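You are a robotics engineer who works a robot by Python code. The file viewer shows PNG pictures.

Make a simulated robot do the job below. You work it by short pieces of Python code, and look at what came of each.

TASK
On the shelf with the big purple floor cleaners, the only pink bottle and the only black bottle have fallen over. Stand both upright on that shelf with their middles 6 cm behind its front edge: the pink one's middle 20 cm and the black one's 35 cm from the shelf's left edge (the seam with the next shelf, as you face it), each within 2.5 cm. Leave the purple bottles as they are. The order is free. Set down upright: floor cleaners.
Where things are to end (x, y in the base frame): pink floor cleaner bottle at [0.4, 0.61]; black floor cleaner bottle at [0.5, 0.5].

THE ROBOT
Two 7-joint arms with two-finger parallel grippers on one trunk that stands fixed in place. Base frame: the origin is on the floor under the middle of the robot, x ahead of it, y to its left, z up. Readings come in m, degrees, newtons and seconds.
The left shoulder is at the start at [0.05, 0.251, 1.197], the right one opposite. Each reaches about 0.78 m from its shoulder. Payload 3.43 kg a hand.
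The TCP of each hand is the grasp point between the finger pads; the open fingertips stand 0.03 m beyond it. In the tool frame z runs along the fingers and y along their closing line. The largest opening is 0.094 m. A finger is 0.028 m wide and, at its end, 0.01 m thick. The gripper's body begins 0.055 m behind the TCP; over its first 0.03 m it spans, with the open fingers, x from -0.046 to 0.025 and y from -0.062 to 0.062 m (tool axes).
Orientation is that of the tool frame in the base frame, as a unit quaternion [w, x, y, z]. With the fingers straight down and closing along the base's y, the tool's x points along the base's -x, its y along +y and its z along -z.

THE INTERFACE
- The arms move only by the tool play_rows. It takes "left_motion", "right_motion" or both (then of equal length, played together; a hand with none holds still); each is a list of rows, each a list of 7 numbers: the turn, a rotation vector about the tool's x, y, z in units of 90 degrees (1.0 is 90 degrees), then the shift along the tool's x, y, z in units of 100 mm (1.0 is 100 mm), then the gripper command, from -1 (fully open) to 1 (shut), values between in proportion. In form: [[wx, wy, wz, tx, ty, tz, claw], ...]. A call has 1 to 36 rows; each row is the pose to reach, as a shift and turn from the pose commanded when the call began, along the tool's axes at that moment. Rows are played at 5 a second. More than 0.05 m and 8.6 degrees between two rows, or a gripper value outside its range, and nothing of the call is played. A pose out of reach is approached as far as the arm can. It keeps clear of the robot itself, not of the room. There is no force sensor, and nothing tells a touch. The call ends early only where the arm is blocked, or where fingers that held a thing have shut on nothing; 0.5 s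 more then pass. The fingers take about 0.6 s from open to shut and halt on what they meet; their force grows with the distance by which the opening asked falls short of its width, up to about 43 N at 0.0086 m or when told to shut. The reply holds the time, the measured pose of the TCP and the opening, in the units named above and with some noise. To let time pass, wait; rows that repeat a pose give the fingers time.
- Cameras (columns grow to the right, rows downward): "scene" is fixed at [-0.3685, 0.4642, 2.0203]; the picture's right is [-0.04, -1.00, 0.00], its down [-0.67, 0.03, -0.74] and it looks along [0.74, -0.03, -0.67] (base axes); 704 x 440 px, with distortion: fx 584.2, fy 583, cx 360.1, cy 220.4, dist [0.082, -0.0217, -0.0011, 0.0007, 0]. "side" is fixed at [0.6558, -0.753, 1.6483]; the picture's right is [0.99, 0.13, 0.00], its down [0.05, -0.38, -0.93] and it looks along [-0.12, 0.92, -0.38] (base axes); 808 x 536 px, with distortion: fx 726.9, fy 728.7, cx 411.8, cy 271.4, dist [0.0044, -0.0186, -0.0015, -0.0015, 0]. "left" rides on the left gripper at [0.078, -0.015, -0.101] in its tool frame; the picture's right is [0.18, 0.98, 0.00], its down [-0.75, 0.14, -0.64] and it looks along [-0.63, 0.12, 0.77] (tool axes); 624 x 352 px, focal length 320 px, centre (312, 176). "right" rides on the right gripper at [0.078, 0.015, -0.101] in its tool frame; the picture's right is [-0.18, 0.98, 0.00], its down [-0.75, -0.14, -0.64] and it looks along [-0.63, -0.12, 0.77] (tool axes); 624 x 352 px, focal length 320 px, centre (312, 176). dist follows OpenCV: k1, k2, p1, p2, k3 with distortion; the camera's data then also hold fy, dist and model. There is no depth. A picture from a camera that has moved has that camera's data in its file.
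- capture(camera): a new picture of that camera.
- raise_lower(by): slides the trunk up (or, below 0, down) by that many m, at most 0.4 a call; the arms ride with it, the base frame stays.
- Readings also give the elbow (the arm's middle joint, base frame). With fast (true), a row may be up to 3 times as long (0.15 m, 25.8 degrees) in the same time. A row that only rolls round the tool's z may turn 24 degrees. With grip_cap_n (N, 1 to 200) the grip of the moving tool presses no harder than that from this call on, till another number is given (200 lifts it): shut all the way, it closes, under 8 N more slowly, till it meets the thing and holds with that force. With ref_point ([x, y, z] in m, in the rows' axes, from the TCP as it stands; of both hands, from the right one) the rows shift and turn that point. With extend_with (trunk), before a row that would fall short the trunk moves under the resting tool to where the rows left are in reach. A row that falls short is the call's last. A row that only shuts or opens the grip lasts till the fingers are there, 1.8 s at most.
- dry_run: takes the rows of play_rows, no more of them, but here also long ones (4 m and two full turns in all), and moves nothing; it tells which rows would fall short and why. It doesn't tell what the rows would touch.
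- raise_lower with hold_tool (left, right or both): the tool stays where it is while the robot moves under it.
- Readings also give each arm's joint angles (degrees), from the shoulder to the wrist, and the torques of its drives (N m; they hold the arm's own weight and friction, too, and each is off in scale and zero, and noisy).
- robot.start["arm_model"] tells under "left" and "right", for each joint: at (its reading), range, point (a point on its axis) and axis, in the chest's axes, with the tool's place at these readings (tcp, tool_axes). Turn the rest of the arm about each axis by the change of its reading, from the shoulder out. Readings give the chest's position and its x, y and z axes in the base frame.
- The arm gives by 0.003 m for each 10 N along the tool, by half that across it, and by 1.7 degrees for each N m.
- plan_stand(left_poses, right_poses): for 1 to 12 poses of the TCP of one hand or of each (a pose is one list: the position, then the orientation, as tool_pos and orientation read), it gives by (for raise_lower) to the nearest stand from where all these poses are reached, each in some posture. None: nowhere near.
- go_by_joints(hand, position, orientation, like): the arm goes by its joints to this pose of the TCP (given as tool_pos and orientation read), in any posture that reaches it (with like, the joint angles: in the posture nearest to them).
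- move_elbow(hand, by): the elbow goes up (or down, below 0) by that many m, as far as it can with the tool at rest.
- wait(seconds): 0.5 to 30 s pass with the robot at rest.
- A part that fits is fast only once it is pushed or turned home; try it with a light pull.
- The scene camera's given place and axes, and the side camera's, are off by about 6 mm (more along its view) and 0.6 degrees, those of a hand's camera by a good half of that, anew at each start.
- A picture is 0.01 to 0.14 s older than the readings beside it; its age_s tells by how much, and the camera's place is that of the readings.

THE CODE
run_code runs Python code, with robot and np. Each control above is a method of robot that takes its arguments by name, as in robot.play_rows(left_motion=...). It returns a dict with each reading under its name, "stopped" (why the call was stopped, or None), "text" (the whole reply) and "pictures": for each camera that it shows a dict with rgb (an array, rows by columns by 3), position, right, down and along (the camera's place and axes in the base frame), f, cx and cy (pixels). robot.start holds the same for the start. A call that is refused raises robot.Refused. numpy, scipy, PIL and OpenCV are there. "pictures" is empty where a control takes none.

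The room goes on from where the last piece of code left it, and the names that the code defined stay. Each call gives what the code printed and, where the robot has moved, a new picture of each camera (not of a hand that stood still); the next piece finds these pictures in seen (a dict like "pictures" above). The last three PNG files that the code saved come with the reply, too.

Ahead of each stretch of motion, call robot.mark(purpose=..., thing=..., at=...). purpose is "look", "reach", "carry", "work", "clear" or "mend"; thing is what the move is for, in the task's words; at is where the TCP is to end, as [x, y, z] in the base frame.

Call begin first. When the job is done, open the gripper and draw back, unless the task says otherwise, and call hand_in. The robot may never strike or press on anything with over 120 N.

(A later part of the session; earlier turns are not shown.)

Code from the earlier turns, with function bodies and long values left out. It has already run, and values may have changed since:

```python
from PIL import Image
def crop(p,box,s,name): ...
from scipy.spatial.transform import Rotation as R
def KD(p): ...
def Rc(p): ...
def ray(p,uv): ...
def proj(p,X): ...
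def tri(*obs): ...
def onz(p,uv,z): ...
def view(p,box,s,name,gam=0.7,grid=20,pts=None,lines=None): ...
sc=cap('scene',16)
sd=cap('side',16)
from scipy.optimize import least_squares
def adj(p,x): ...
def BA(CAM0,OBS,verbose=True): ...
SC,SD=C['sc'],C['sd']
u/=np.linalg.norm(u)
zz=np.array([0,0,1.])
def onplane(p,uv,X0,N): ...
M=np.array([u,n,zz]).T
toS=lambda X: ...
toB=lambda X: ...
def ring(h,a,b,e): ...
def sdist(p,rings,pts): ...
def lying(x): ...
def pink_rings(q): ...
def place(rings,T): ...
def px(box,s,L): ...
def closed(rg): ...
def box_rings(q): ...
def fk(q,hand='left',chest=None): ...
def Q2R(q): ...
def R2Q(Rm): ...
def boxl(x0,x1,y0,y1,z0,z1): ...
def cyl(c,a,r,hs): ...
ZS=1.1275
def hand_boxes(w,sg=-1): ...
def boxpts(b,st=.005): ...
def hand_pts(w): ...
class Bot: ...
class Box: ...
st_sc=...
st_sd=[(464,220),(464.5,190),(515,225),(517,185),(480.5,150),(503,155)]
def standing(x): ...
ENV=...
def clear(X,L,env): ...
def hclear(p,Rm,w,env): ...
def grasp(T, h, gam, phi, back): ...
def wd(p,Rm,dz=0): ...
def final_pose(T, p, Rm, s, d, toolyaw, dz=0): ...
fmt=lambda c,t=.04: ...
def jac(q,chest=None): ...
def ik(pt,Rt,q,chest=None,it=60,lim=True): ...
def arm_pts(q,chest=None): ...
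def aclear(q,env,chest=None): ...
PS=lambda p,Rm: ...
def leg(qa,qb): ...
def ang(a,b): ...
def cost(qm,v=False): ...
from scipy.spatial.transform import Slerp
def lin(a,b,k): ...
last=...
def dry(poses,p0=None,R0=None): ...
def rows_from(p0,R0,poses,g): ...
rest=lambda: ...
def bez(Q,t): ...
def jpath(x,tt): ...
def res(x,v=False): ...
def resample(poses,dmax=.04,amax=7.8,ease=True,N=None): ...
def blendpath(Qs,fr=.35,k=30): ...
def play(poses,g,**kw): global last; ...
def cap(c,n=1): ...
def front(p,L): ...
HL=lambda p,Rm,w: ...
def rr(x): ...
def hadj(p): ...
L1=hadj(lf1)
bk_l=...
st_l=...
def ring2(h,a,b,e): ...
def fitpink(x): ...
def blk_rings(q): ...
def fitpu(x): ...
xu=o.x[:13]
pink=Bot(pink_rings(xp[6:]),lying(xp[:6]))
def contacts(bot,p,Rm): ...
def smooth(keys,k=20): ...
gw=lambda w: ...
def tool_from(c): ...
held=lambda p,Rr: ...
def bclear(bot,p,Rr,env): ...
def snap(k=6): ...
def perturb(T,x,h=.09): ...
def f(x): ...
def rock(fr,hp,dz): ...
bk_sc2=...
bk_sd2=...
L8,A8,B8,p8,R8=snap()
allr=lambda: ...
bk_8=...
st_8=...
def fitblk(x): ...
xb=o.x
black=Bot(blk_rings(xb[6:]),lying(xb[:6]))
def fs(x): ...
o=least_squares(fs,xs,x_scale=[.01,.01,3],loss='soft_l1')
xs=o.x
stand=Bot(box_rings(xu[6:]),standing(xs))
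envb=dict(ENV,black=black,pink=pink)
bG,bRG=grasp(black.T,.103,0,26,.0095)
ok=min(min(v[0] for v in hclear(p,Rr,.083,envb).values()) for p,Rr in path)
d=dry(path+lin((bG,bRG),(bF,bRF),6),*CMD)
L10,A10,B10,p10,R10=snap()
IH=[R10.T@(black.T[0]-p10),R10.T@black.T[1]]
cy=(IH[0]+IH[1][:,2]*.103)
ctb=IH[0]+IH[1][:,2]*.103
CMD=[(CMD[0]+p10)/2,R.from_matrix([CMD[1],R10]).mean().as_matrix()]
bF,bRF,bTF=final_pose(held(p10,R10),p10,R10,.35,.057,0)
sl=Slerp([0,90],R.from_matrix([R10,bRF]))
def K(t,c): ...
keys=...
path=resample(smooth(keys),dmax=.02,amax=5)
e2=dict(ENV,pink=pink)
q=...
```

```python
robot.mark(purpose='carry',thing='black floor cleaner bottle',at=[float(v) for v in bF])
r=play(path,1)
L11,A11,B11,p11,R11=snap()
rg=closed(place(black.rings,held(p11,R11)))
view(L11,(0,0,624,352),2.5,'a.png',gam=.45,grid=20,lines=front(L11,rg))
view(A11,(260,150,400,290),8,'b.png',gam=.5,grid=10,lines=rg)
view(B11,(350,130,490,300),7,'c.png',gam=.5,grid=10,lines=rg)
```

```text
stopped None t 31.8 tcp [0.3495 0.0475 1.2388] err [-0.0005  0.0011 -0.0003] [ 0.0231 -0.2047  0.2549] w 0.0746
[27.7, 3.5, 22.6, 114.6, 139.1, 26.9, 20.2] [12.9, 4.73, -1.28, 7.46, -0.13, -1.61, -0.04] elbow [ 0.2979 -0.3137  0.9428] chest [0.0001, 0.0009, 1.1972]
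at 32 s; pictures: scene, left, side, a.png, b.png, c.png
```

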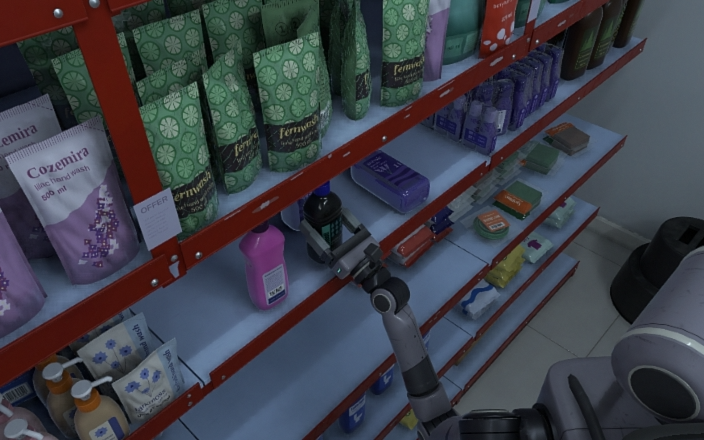

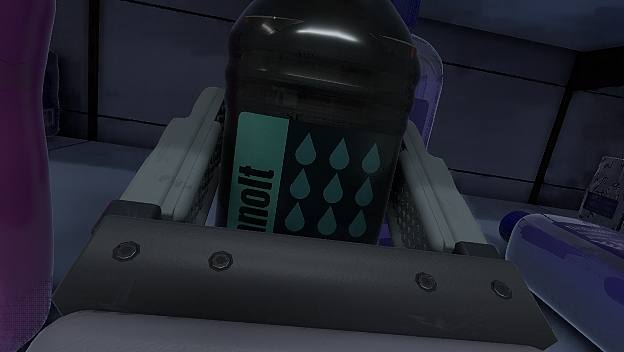

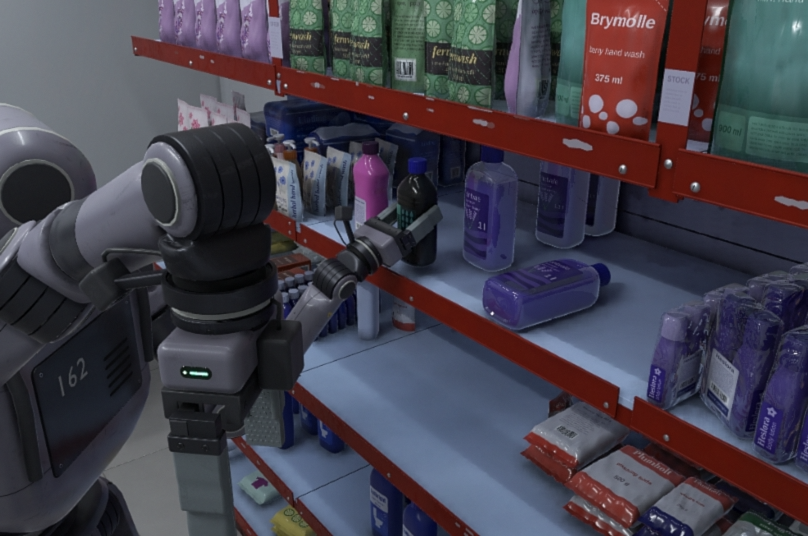

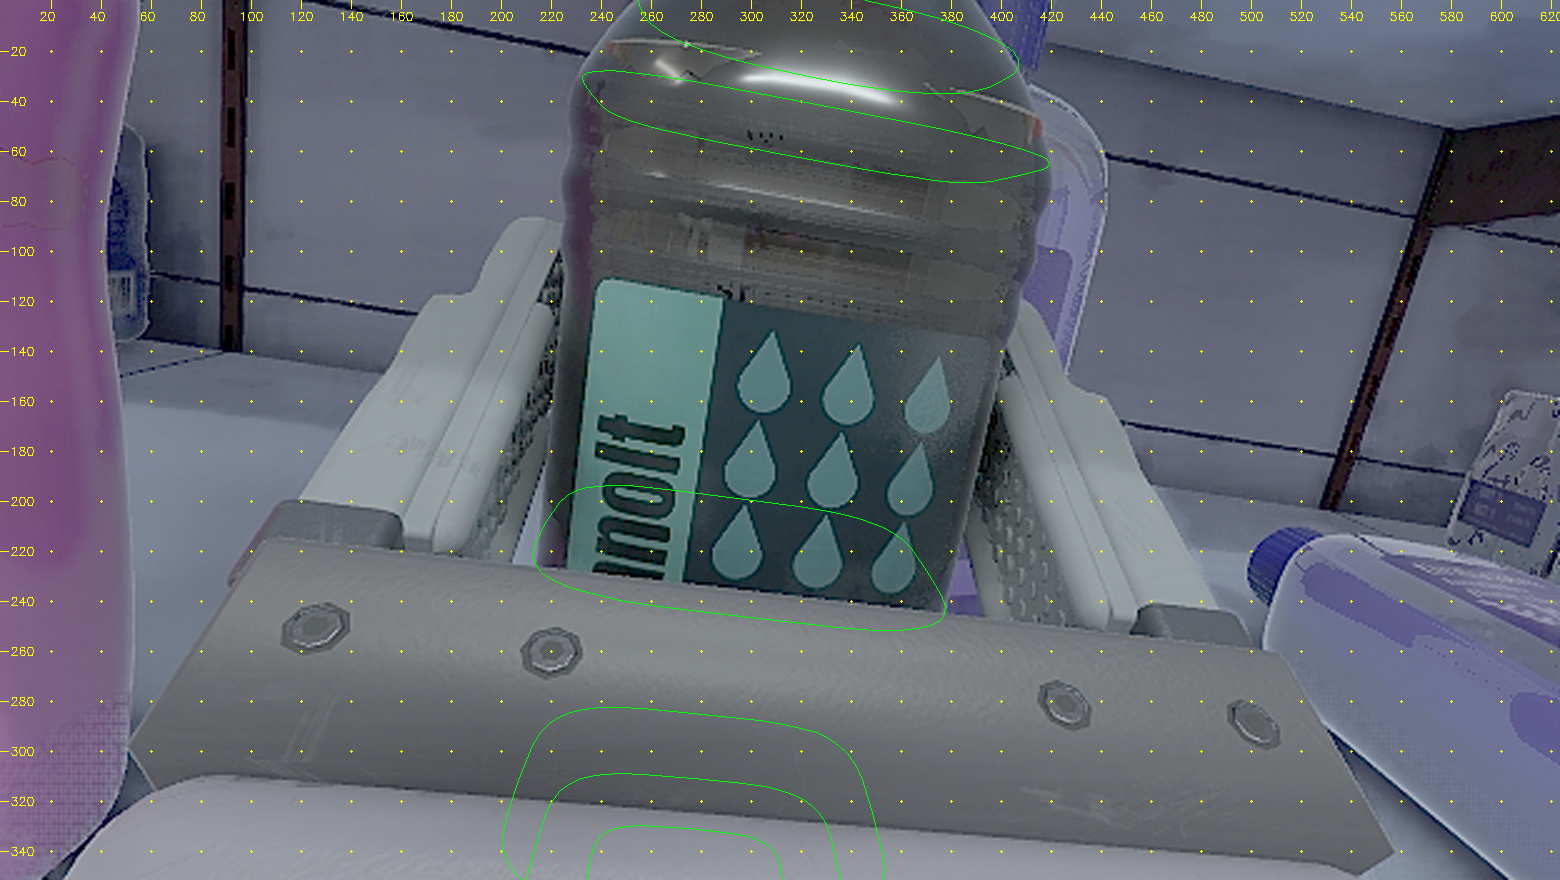

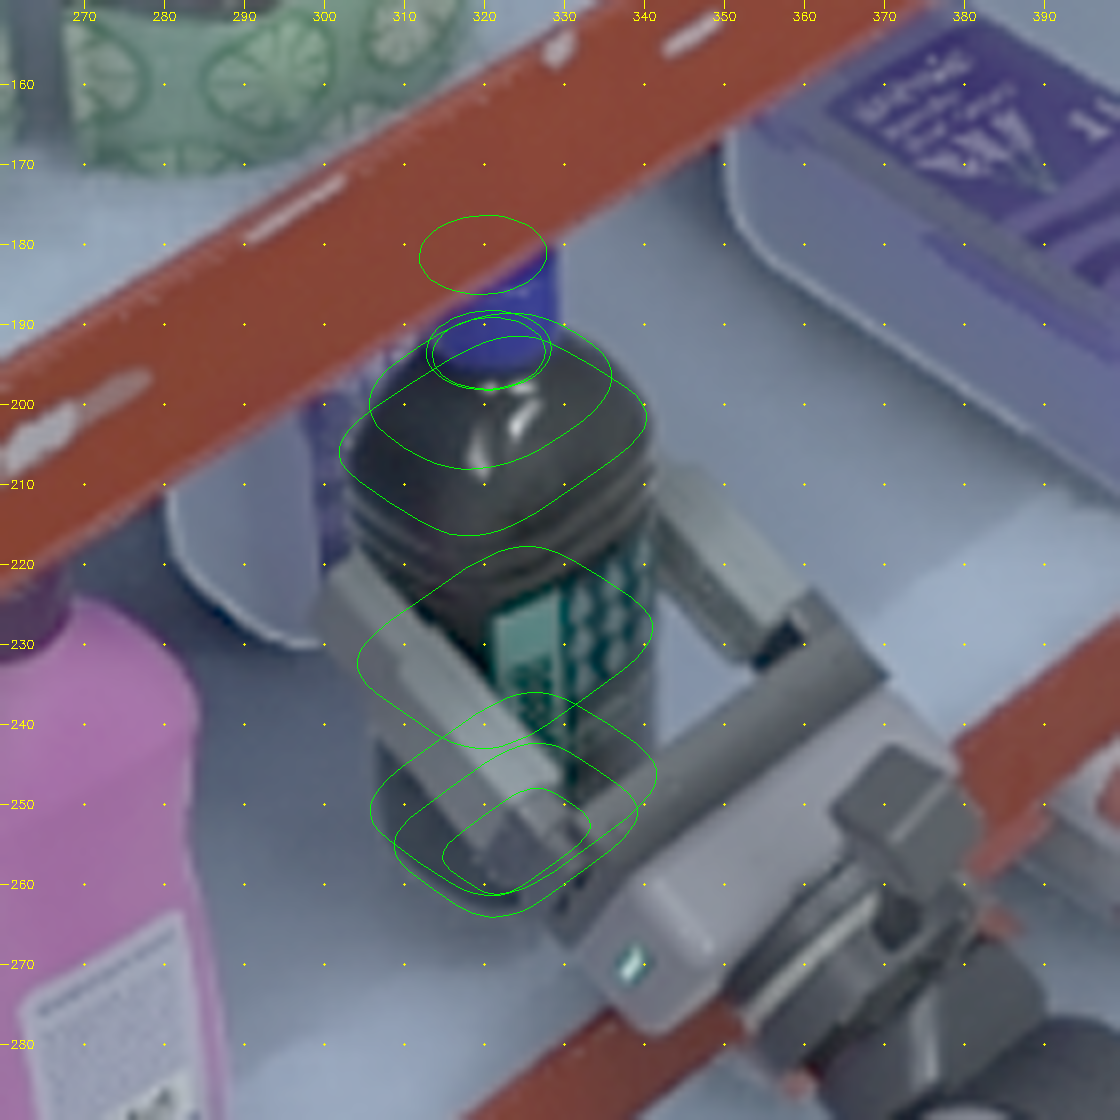

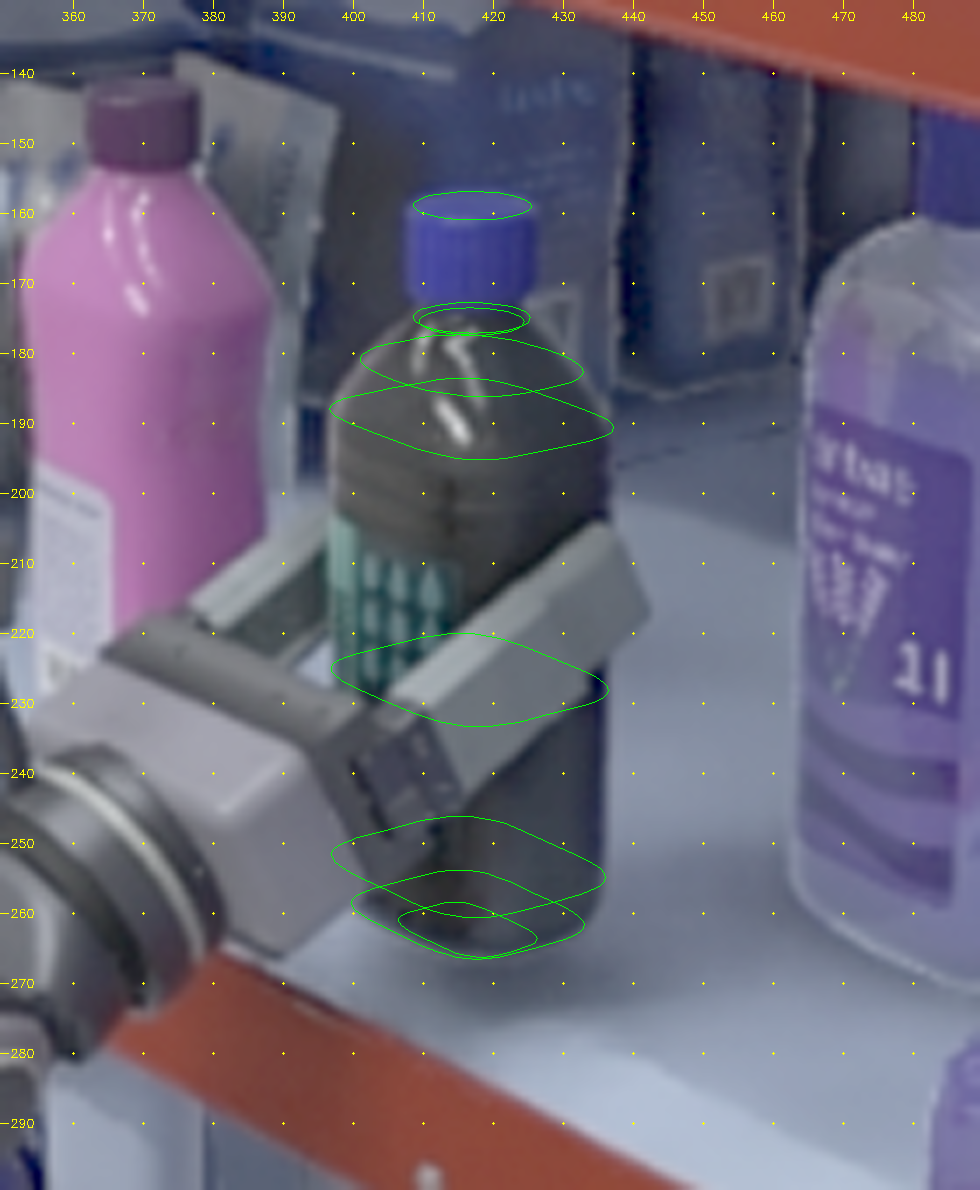

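```python
CMD=[(CMD[0]+p11)/2,R.from_matrix([CMD[1],R11]).mean().as_matrix()]
Rr=R.from_rotvec(-u*np.radians(1.2)).as_matrix()@bRF
pe=toB([.35,.057,ZS+.103-.0025])-Rr@ctb
print(toS(pe),fmt(hclear(pe,Rr,.094,e2)),bclear(black,pe,Rr,e2),toS(held(pe,Rr)[0]),held(pe,Rr)[1][:,2]@M)
sl=Slerp([0,1],R.from_matrix([CMD[1],Rr]))
path=[(CMD[0]+(pe-CMD[0])*t,sl(t).as_matrix()) for t in(.3,.62,.85,1)]
robot.mark(purpose='carry',thing='black floor cleaner bottle',at=[float(v) for v in pe])
r=play(path,1)
L12,A12,B12,p12,R12=snap()
rg=closed(place(black.rings,held(p12,R12)))
print(toS(held(p12,R12)[0]),fmt(hclear(p12,R12,.094,e2)))
view(A12,(260,150,400,290),7,'b.png',gam=.5,grid=10)
view(B12,(350,130,490,300),7,'c.png',gam=.5,grid=10)
```

```text
[0.35   0.0463 1.2218] {'deck': (0.0196, 'box'), 'lip': (0.005, 'box')} {'deck': -0.0027, 'lip': 0.027} [0.35   0.0548 1.125 ] [-0.      0.0209  0.9998]
stopped None t 33.0 tcp [0.3497 0.0449 1.2234] err [-0.0003 -0.0013  0.0016] [0.1406 0.0076 0.1309] w 0.0746
[25.7, 2.5, 23.2, 114.8, 138.8, 26.0, 21.0] [11.76, 3.52, -1.24, 6.65, -0.15, -1.25, -0.03] elbow [ 0.2993 -0.3251  0.9385] chest [-0.0002, 0.0007, 1.1972]
[0.3496 0.0544 1.1271] {'deck': (0.0216, 'box'), 'lip': (0.0069, 'box')}
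at 33 s; pictures: scene, left, side, b.png, c.png
```

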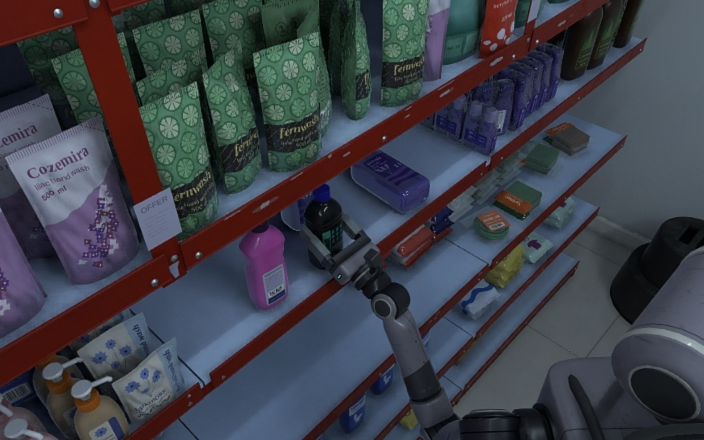

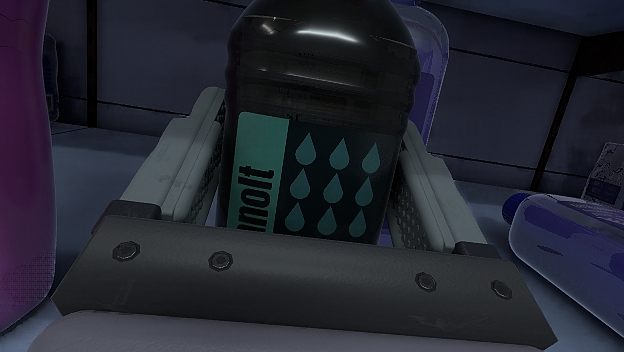

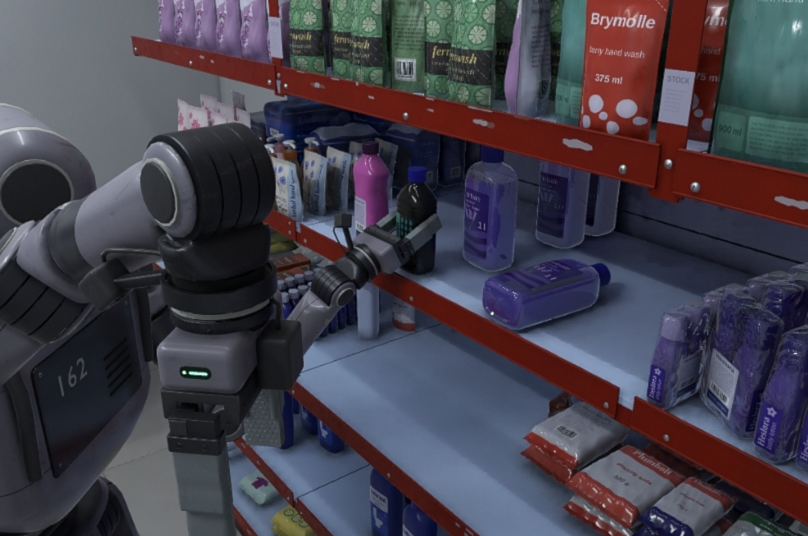

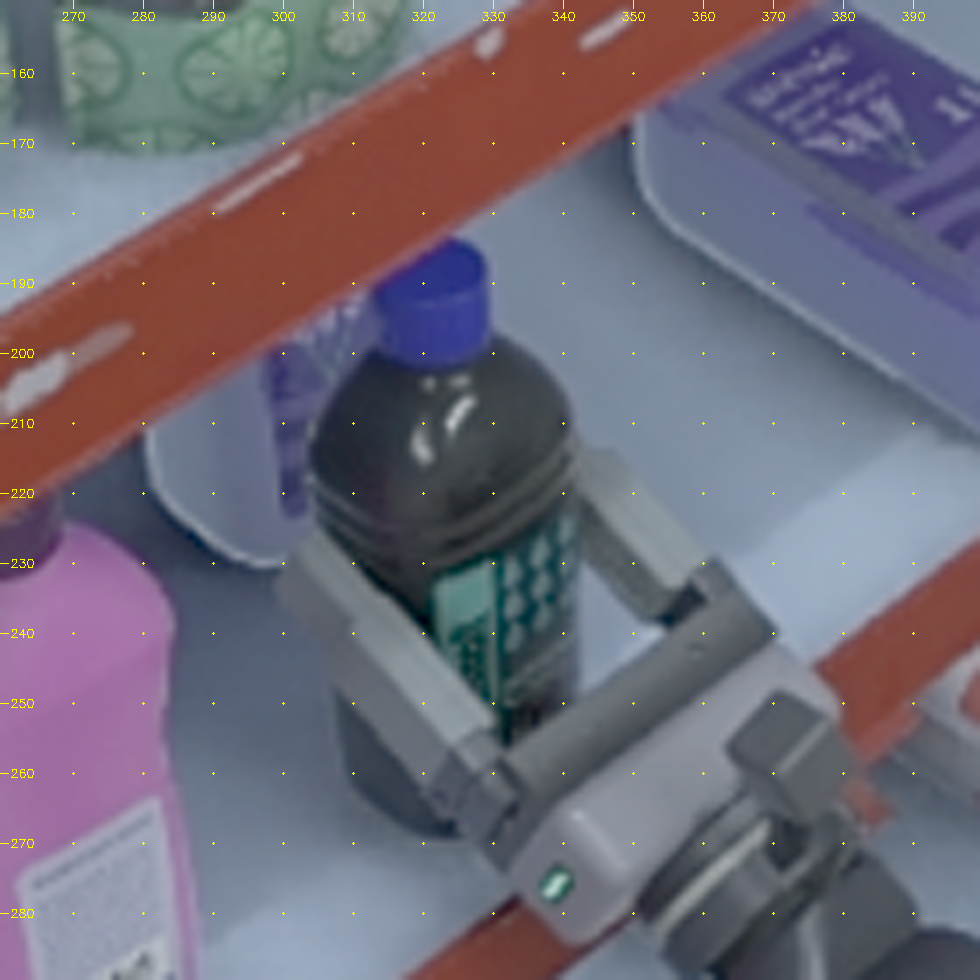

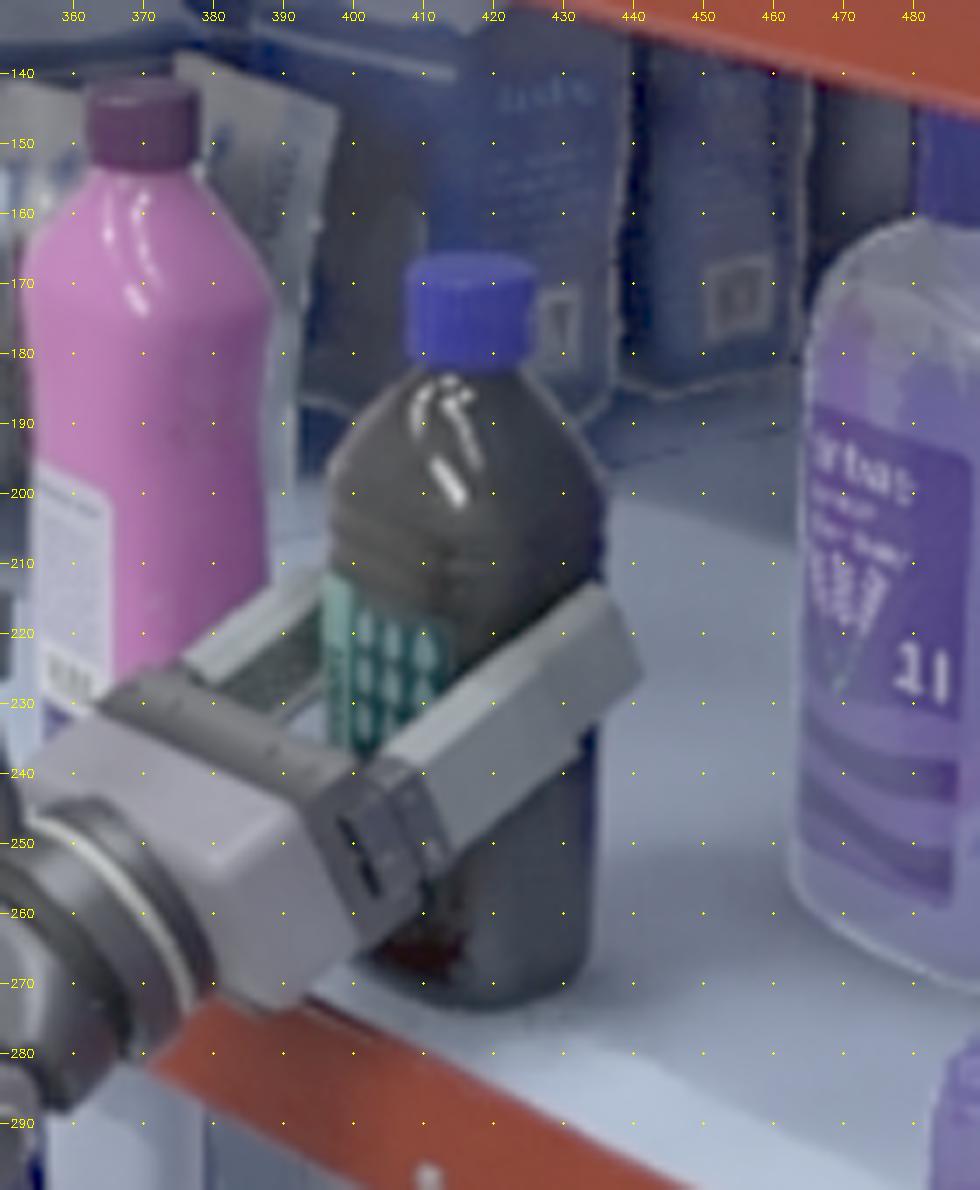

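```python
black.T=(toB([.3496,.0544,ZS]),bTF[1]);e3=dict(ENV,pink=pink,black=black)
pc,Rcm=CMD;k0=(pc-[0,0,.0015],Rcm)
Rp=lambda a:R.from_rotvec(-u*np.radians(a)).as_matrix()@Rcm
keys=[k0,(k0[0]+M@[0,-.03,.002],Rp(1)),(k0[0]+M@[.002,-.065,.004],Rp(5)),(k0[0]+M@[.07,-.125,.004],R.from_rotvec(zz*np.radians(12)).as_matrix()@Rp(14))]
path=resample(smooth(keys),dmax=.025,amax=5)
ok=1
for p,Rr in [k0]+path:
    c=hclear(p,Rr,.094,e3);print(toS(p).round(3),fmt(c,.03));ok=min(ok,min(v[0] for v in c.values()))
d=dry([k0]+path,*CMD);print(d)
if ok>.002 and d.startswith('every'):
    r=play([k0],1)
    robot.mark(purpose='clear',thing='black floor cleaner bottle',at=[float(v) for v in path[-1][0]])
    r=play([k0]+path,-1)
    L13,A13,B13,p13,R13=snap(8)
    rg=closed(place(black.rings,black.T)+place(pink.rings,pink.T))
    view(L13,(0,0,624,352),2,'a.png',gam=.5,grid=20,lines=front(L13,rg))
    view(A13,(220,130,440,330),5,'b.png',gam=.5,grid=10,lines=rg)
    view(B13,(335,120,625,340),4.5,'c.png',gam=.5,grid=10,lines=rg)
```

```text
[0.35  0.046 1.22 ] {'deck': (0.0183, 'box'), 'lip': (0.0041, 'box'), 'black': (0.0119, 'f-1_0')}
[0.35  0.035 1.221] {'deck': (0.0242, 'box'), 'lip': (0.0094, 'box'), 'black': (0.0119, 'f-1_0')}
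[0.35  0.012 1.223] {'lip': (0.0248, 'box'), 'black': (0.0121, 'f-1_0')}
[ 0.351 -0.011  1.224] {'black': (0.0179, 'f-1_0')}
[ 0.356 -0.033  1.224] {}
[ 0.37  -0.051  1.224] {}
[ 0.389 -0.065  1.224] {}
[ 0.409 -0.075  1.224] {}
[ 0.42  -0.079  1.224] {}
every row is in reach
stopped None t 33.4 tcp [0.3497 0.0446 1.2233] err [-0.0003 -0.0016  0.003 ] [0.2343 0.0736 0.0374] w 0.0746
[25.7, 2.4, 23.3, 114.7, 138.5, 25.7, 21.1] [10.39, 3.5, -1.52, 4.58, 0.11, -0.64, -0.01] elbow [ 0.2994 -0.3223  0.9381] chest [-0.0005, 0.0005, 1.1973]
stopped None t 36.9 tcp [ 0.4199 -0.0813  1.2248] err [-0.0001 -0.0025  0.0005] [-0.0307  0.1529  0.239 ] w 0.0936
[26.8, -7.7, -6.8, 124.6, 104.4, 66.0, 26.4] [10.0, -1.11, -0.58, 4.23, -0.23, -0.86, -0.06] elbow [ 0.3449 -0.3623  0.9404] chest [-0.0004, 0.0005, 1.1971]
at 37 s; pictures: scene, left, side, a.png, b.png, c.png
```

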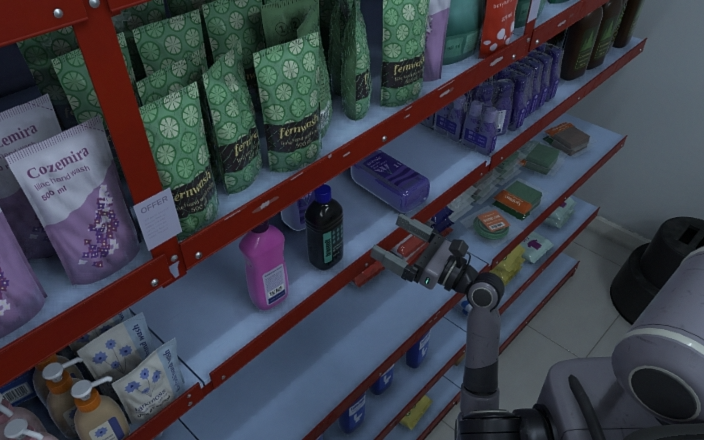

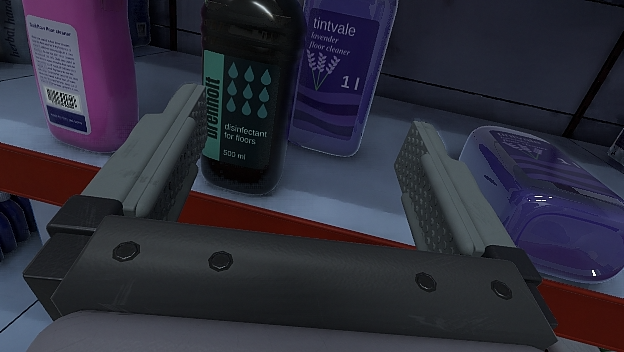

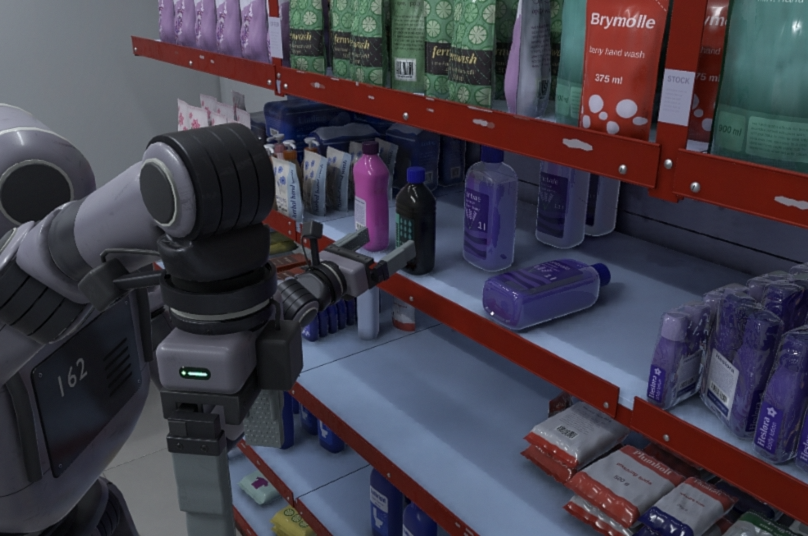

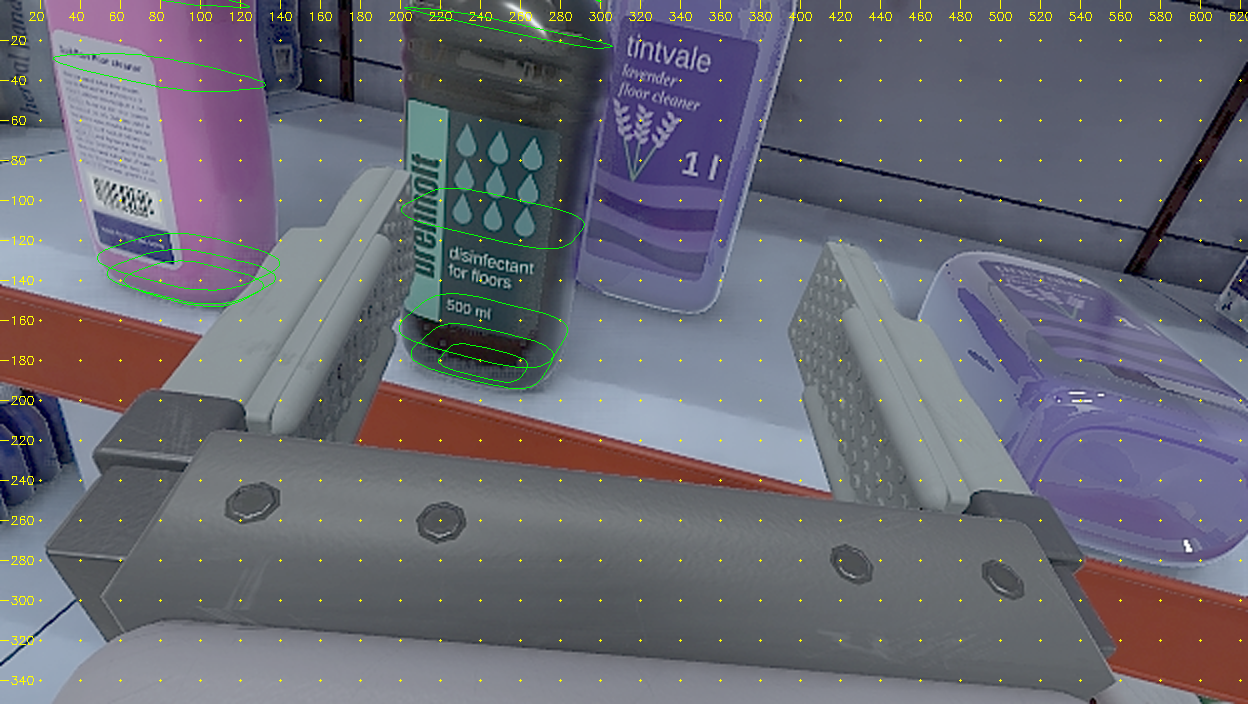

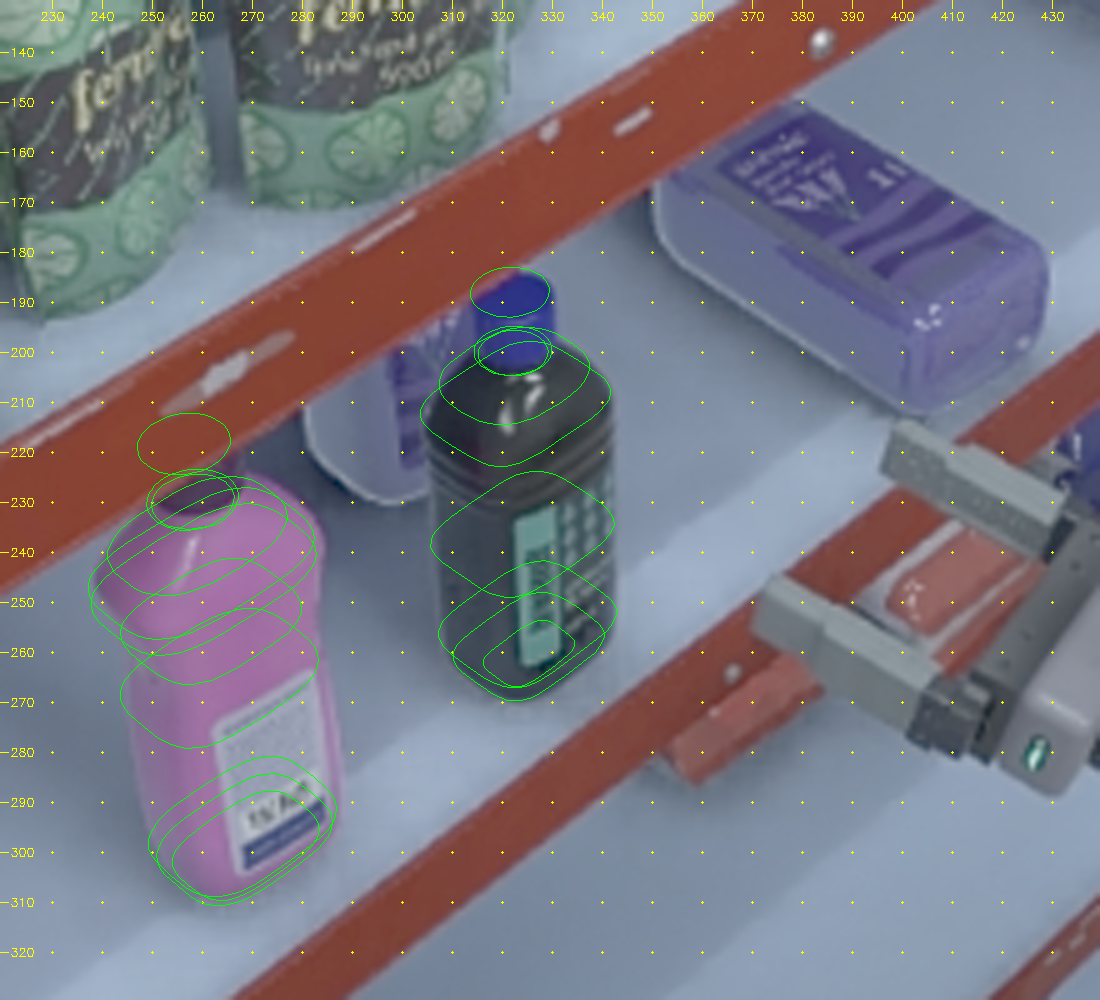

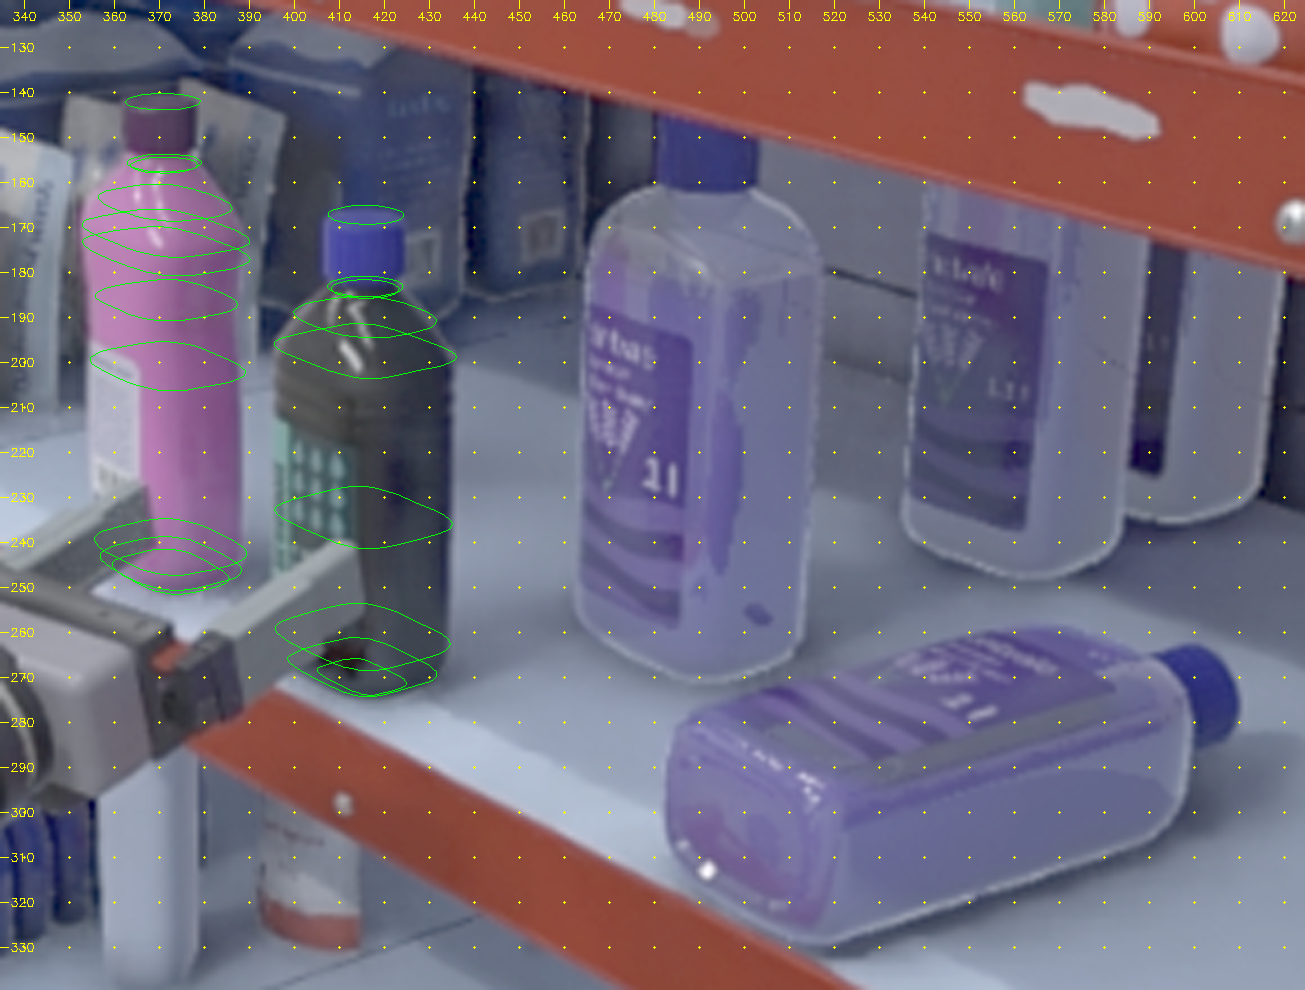

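```python
print('pink',pink.T[0],toS(pink.T[0]),'black',black.T[0],toS(black.T[0]))
X,e=tri((SC,(322,188.5)),(SD,(415.3,167.5)));print('black cap',X,toS(X),e)
X,e=tri((SC,(259,227)),(SD,(370,152.5)));print('pink neck',X,toS(X),e)
def df(a,b):
    a=a.astype(float);b=b.astype(float);b*=np.median(a)/np.median(b);return np.clip(np.abs(a-b)*4,0,255).astype(np.uint8)
Image.fromarray(df(sc['rgb'],A13['rgb'])).save('a.png');Image.fromarray(df(sd['rgb'],B13['rgb'])).save('b.png')
```

```text
pink [0.3991 0.6127 1.1275] [0.199  0.061  1.1275] black [0.5005 0.5012 1.1275] [0.3496 0.0544 1.1275]
black cap [0.4995 0.5004 1.3238] [0.3494 0.0531 1.3238] [0.0002, 0.0002]
pink neck [0.3976 0.6102 1.3217] [0.1998 0.0582 1.3217] [0.0, 0.0]
at 37 s; pictures: a.png, b.png
```

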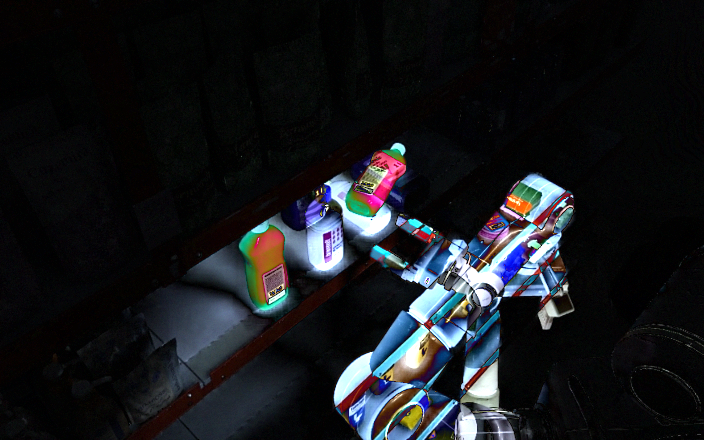

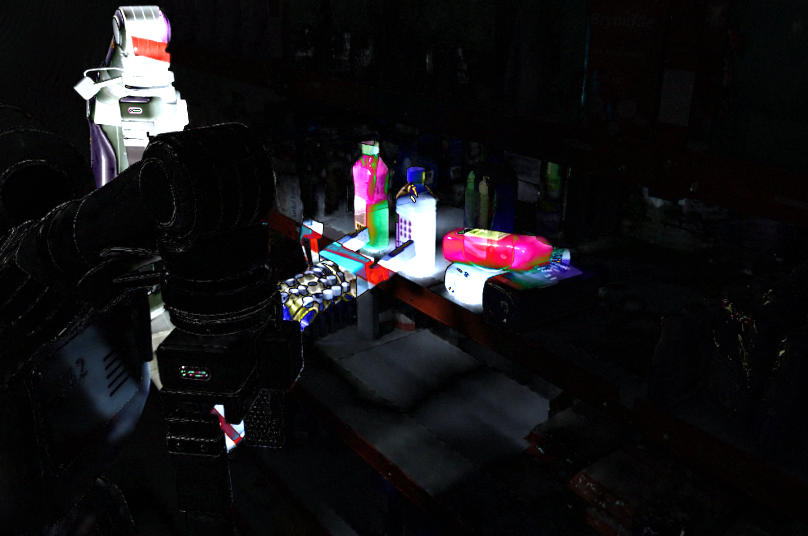

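Request:
hand_in()

```text
Handed in.
```

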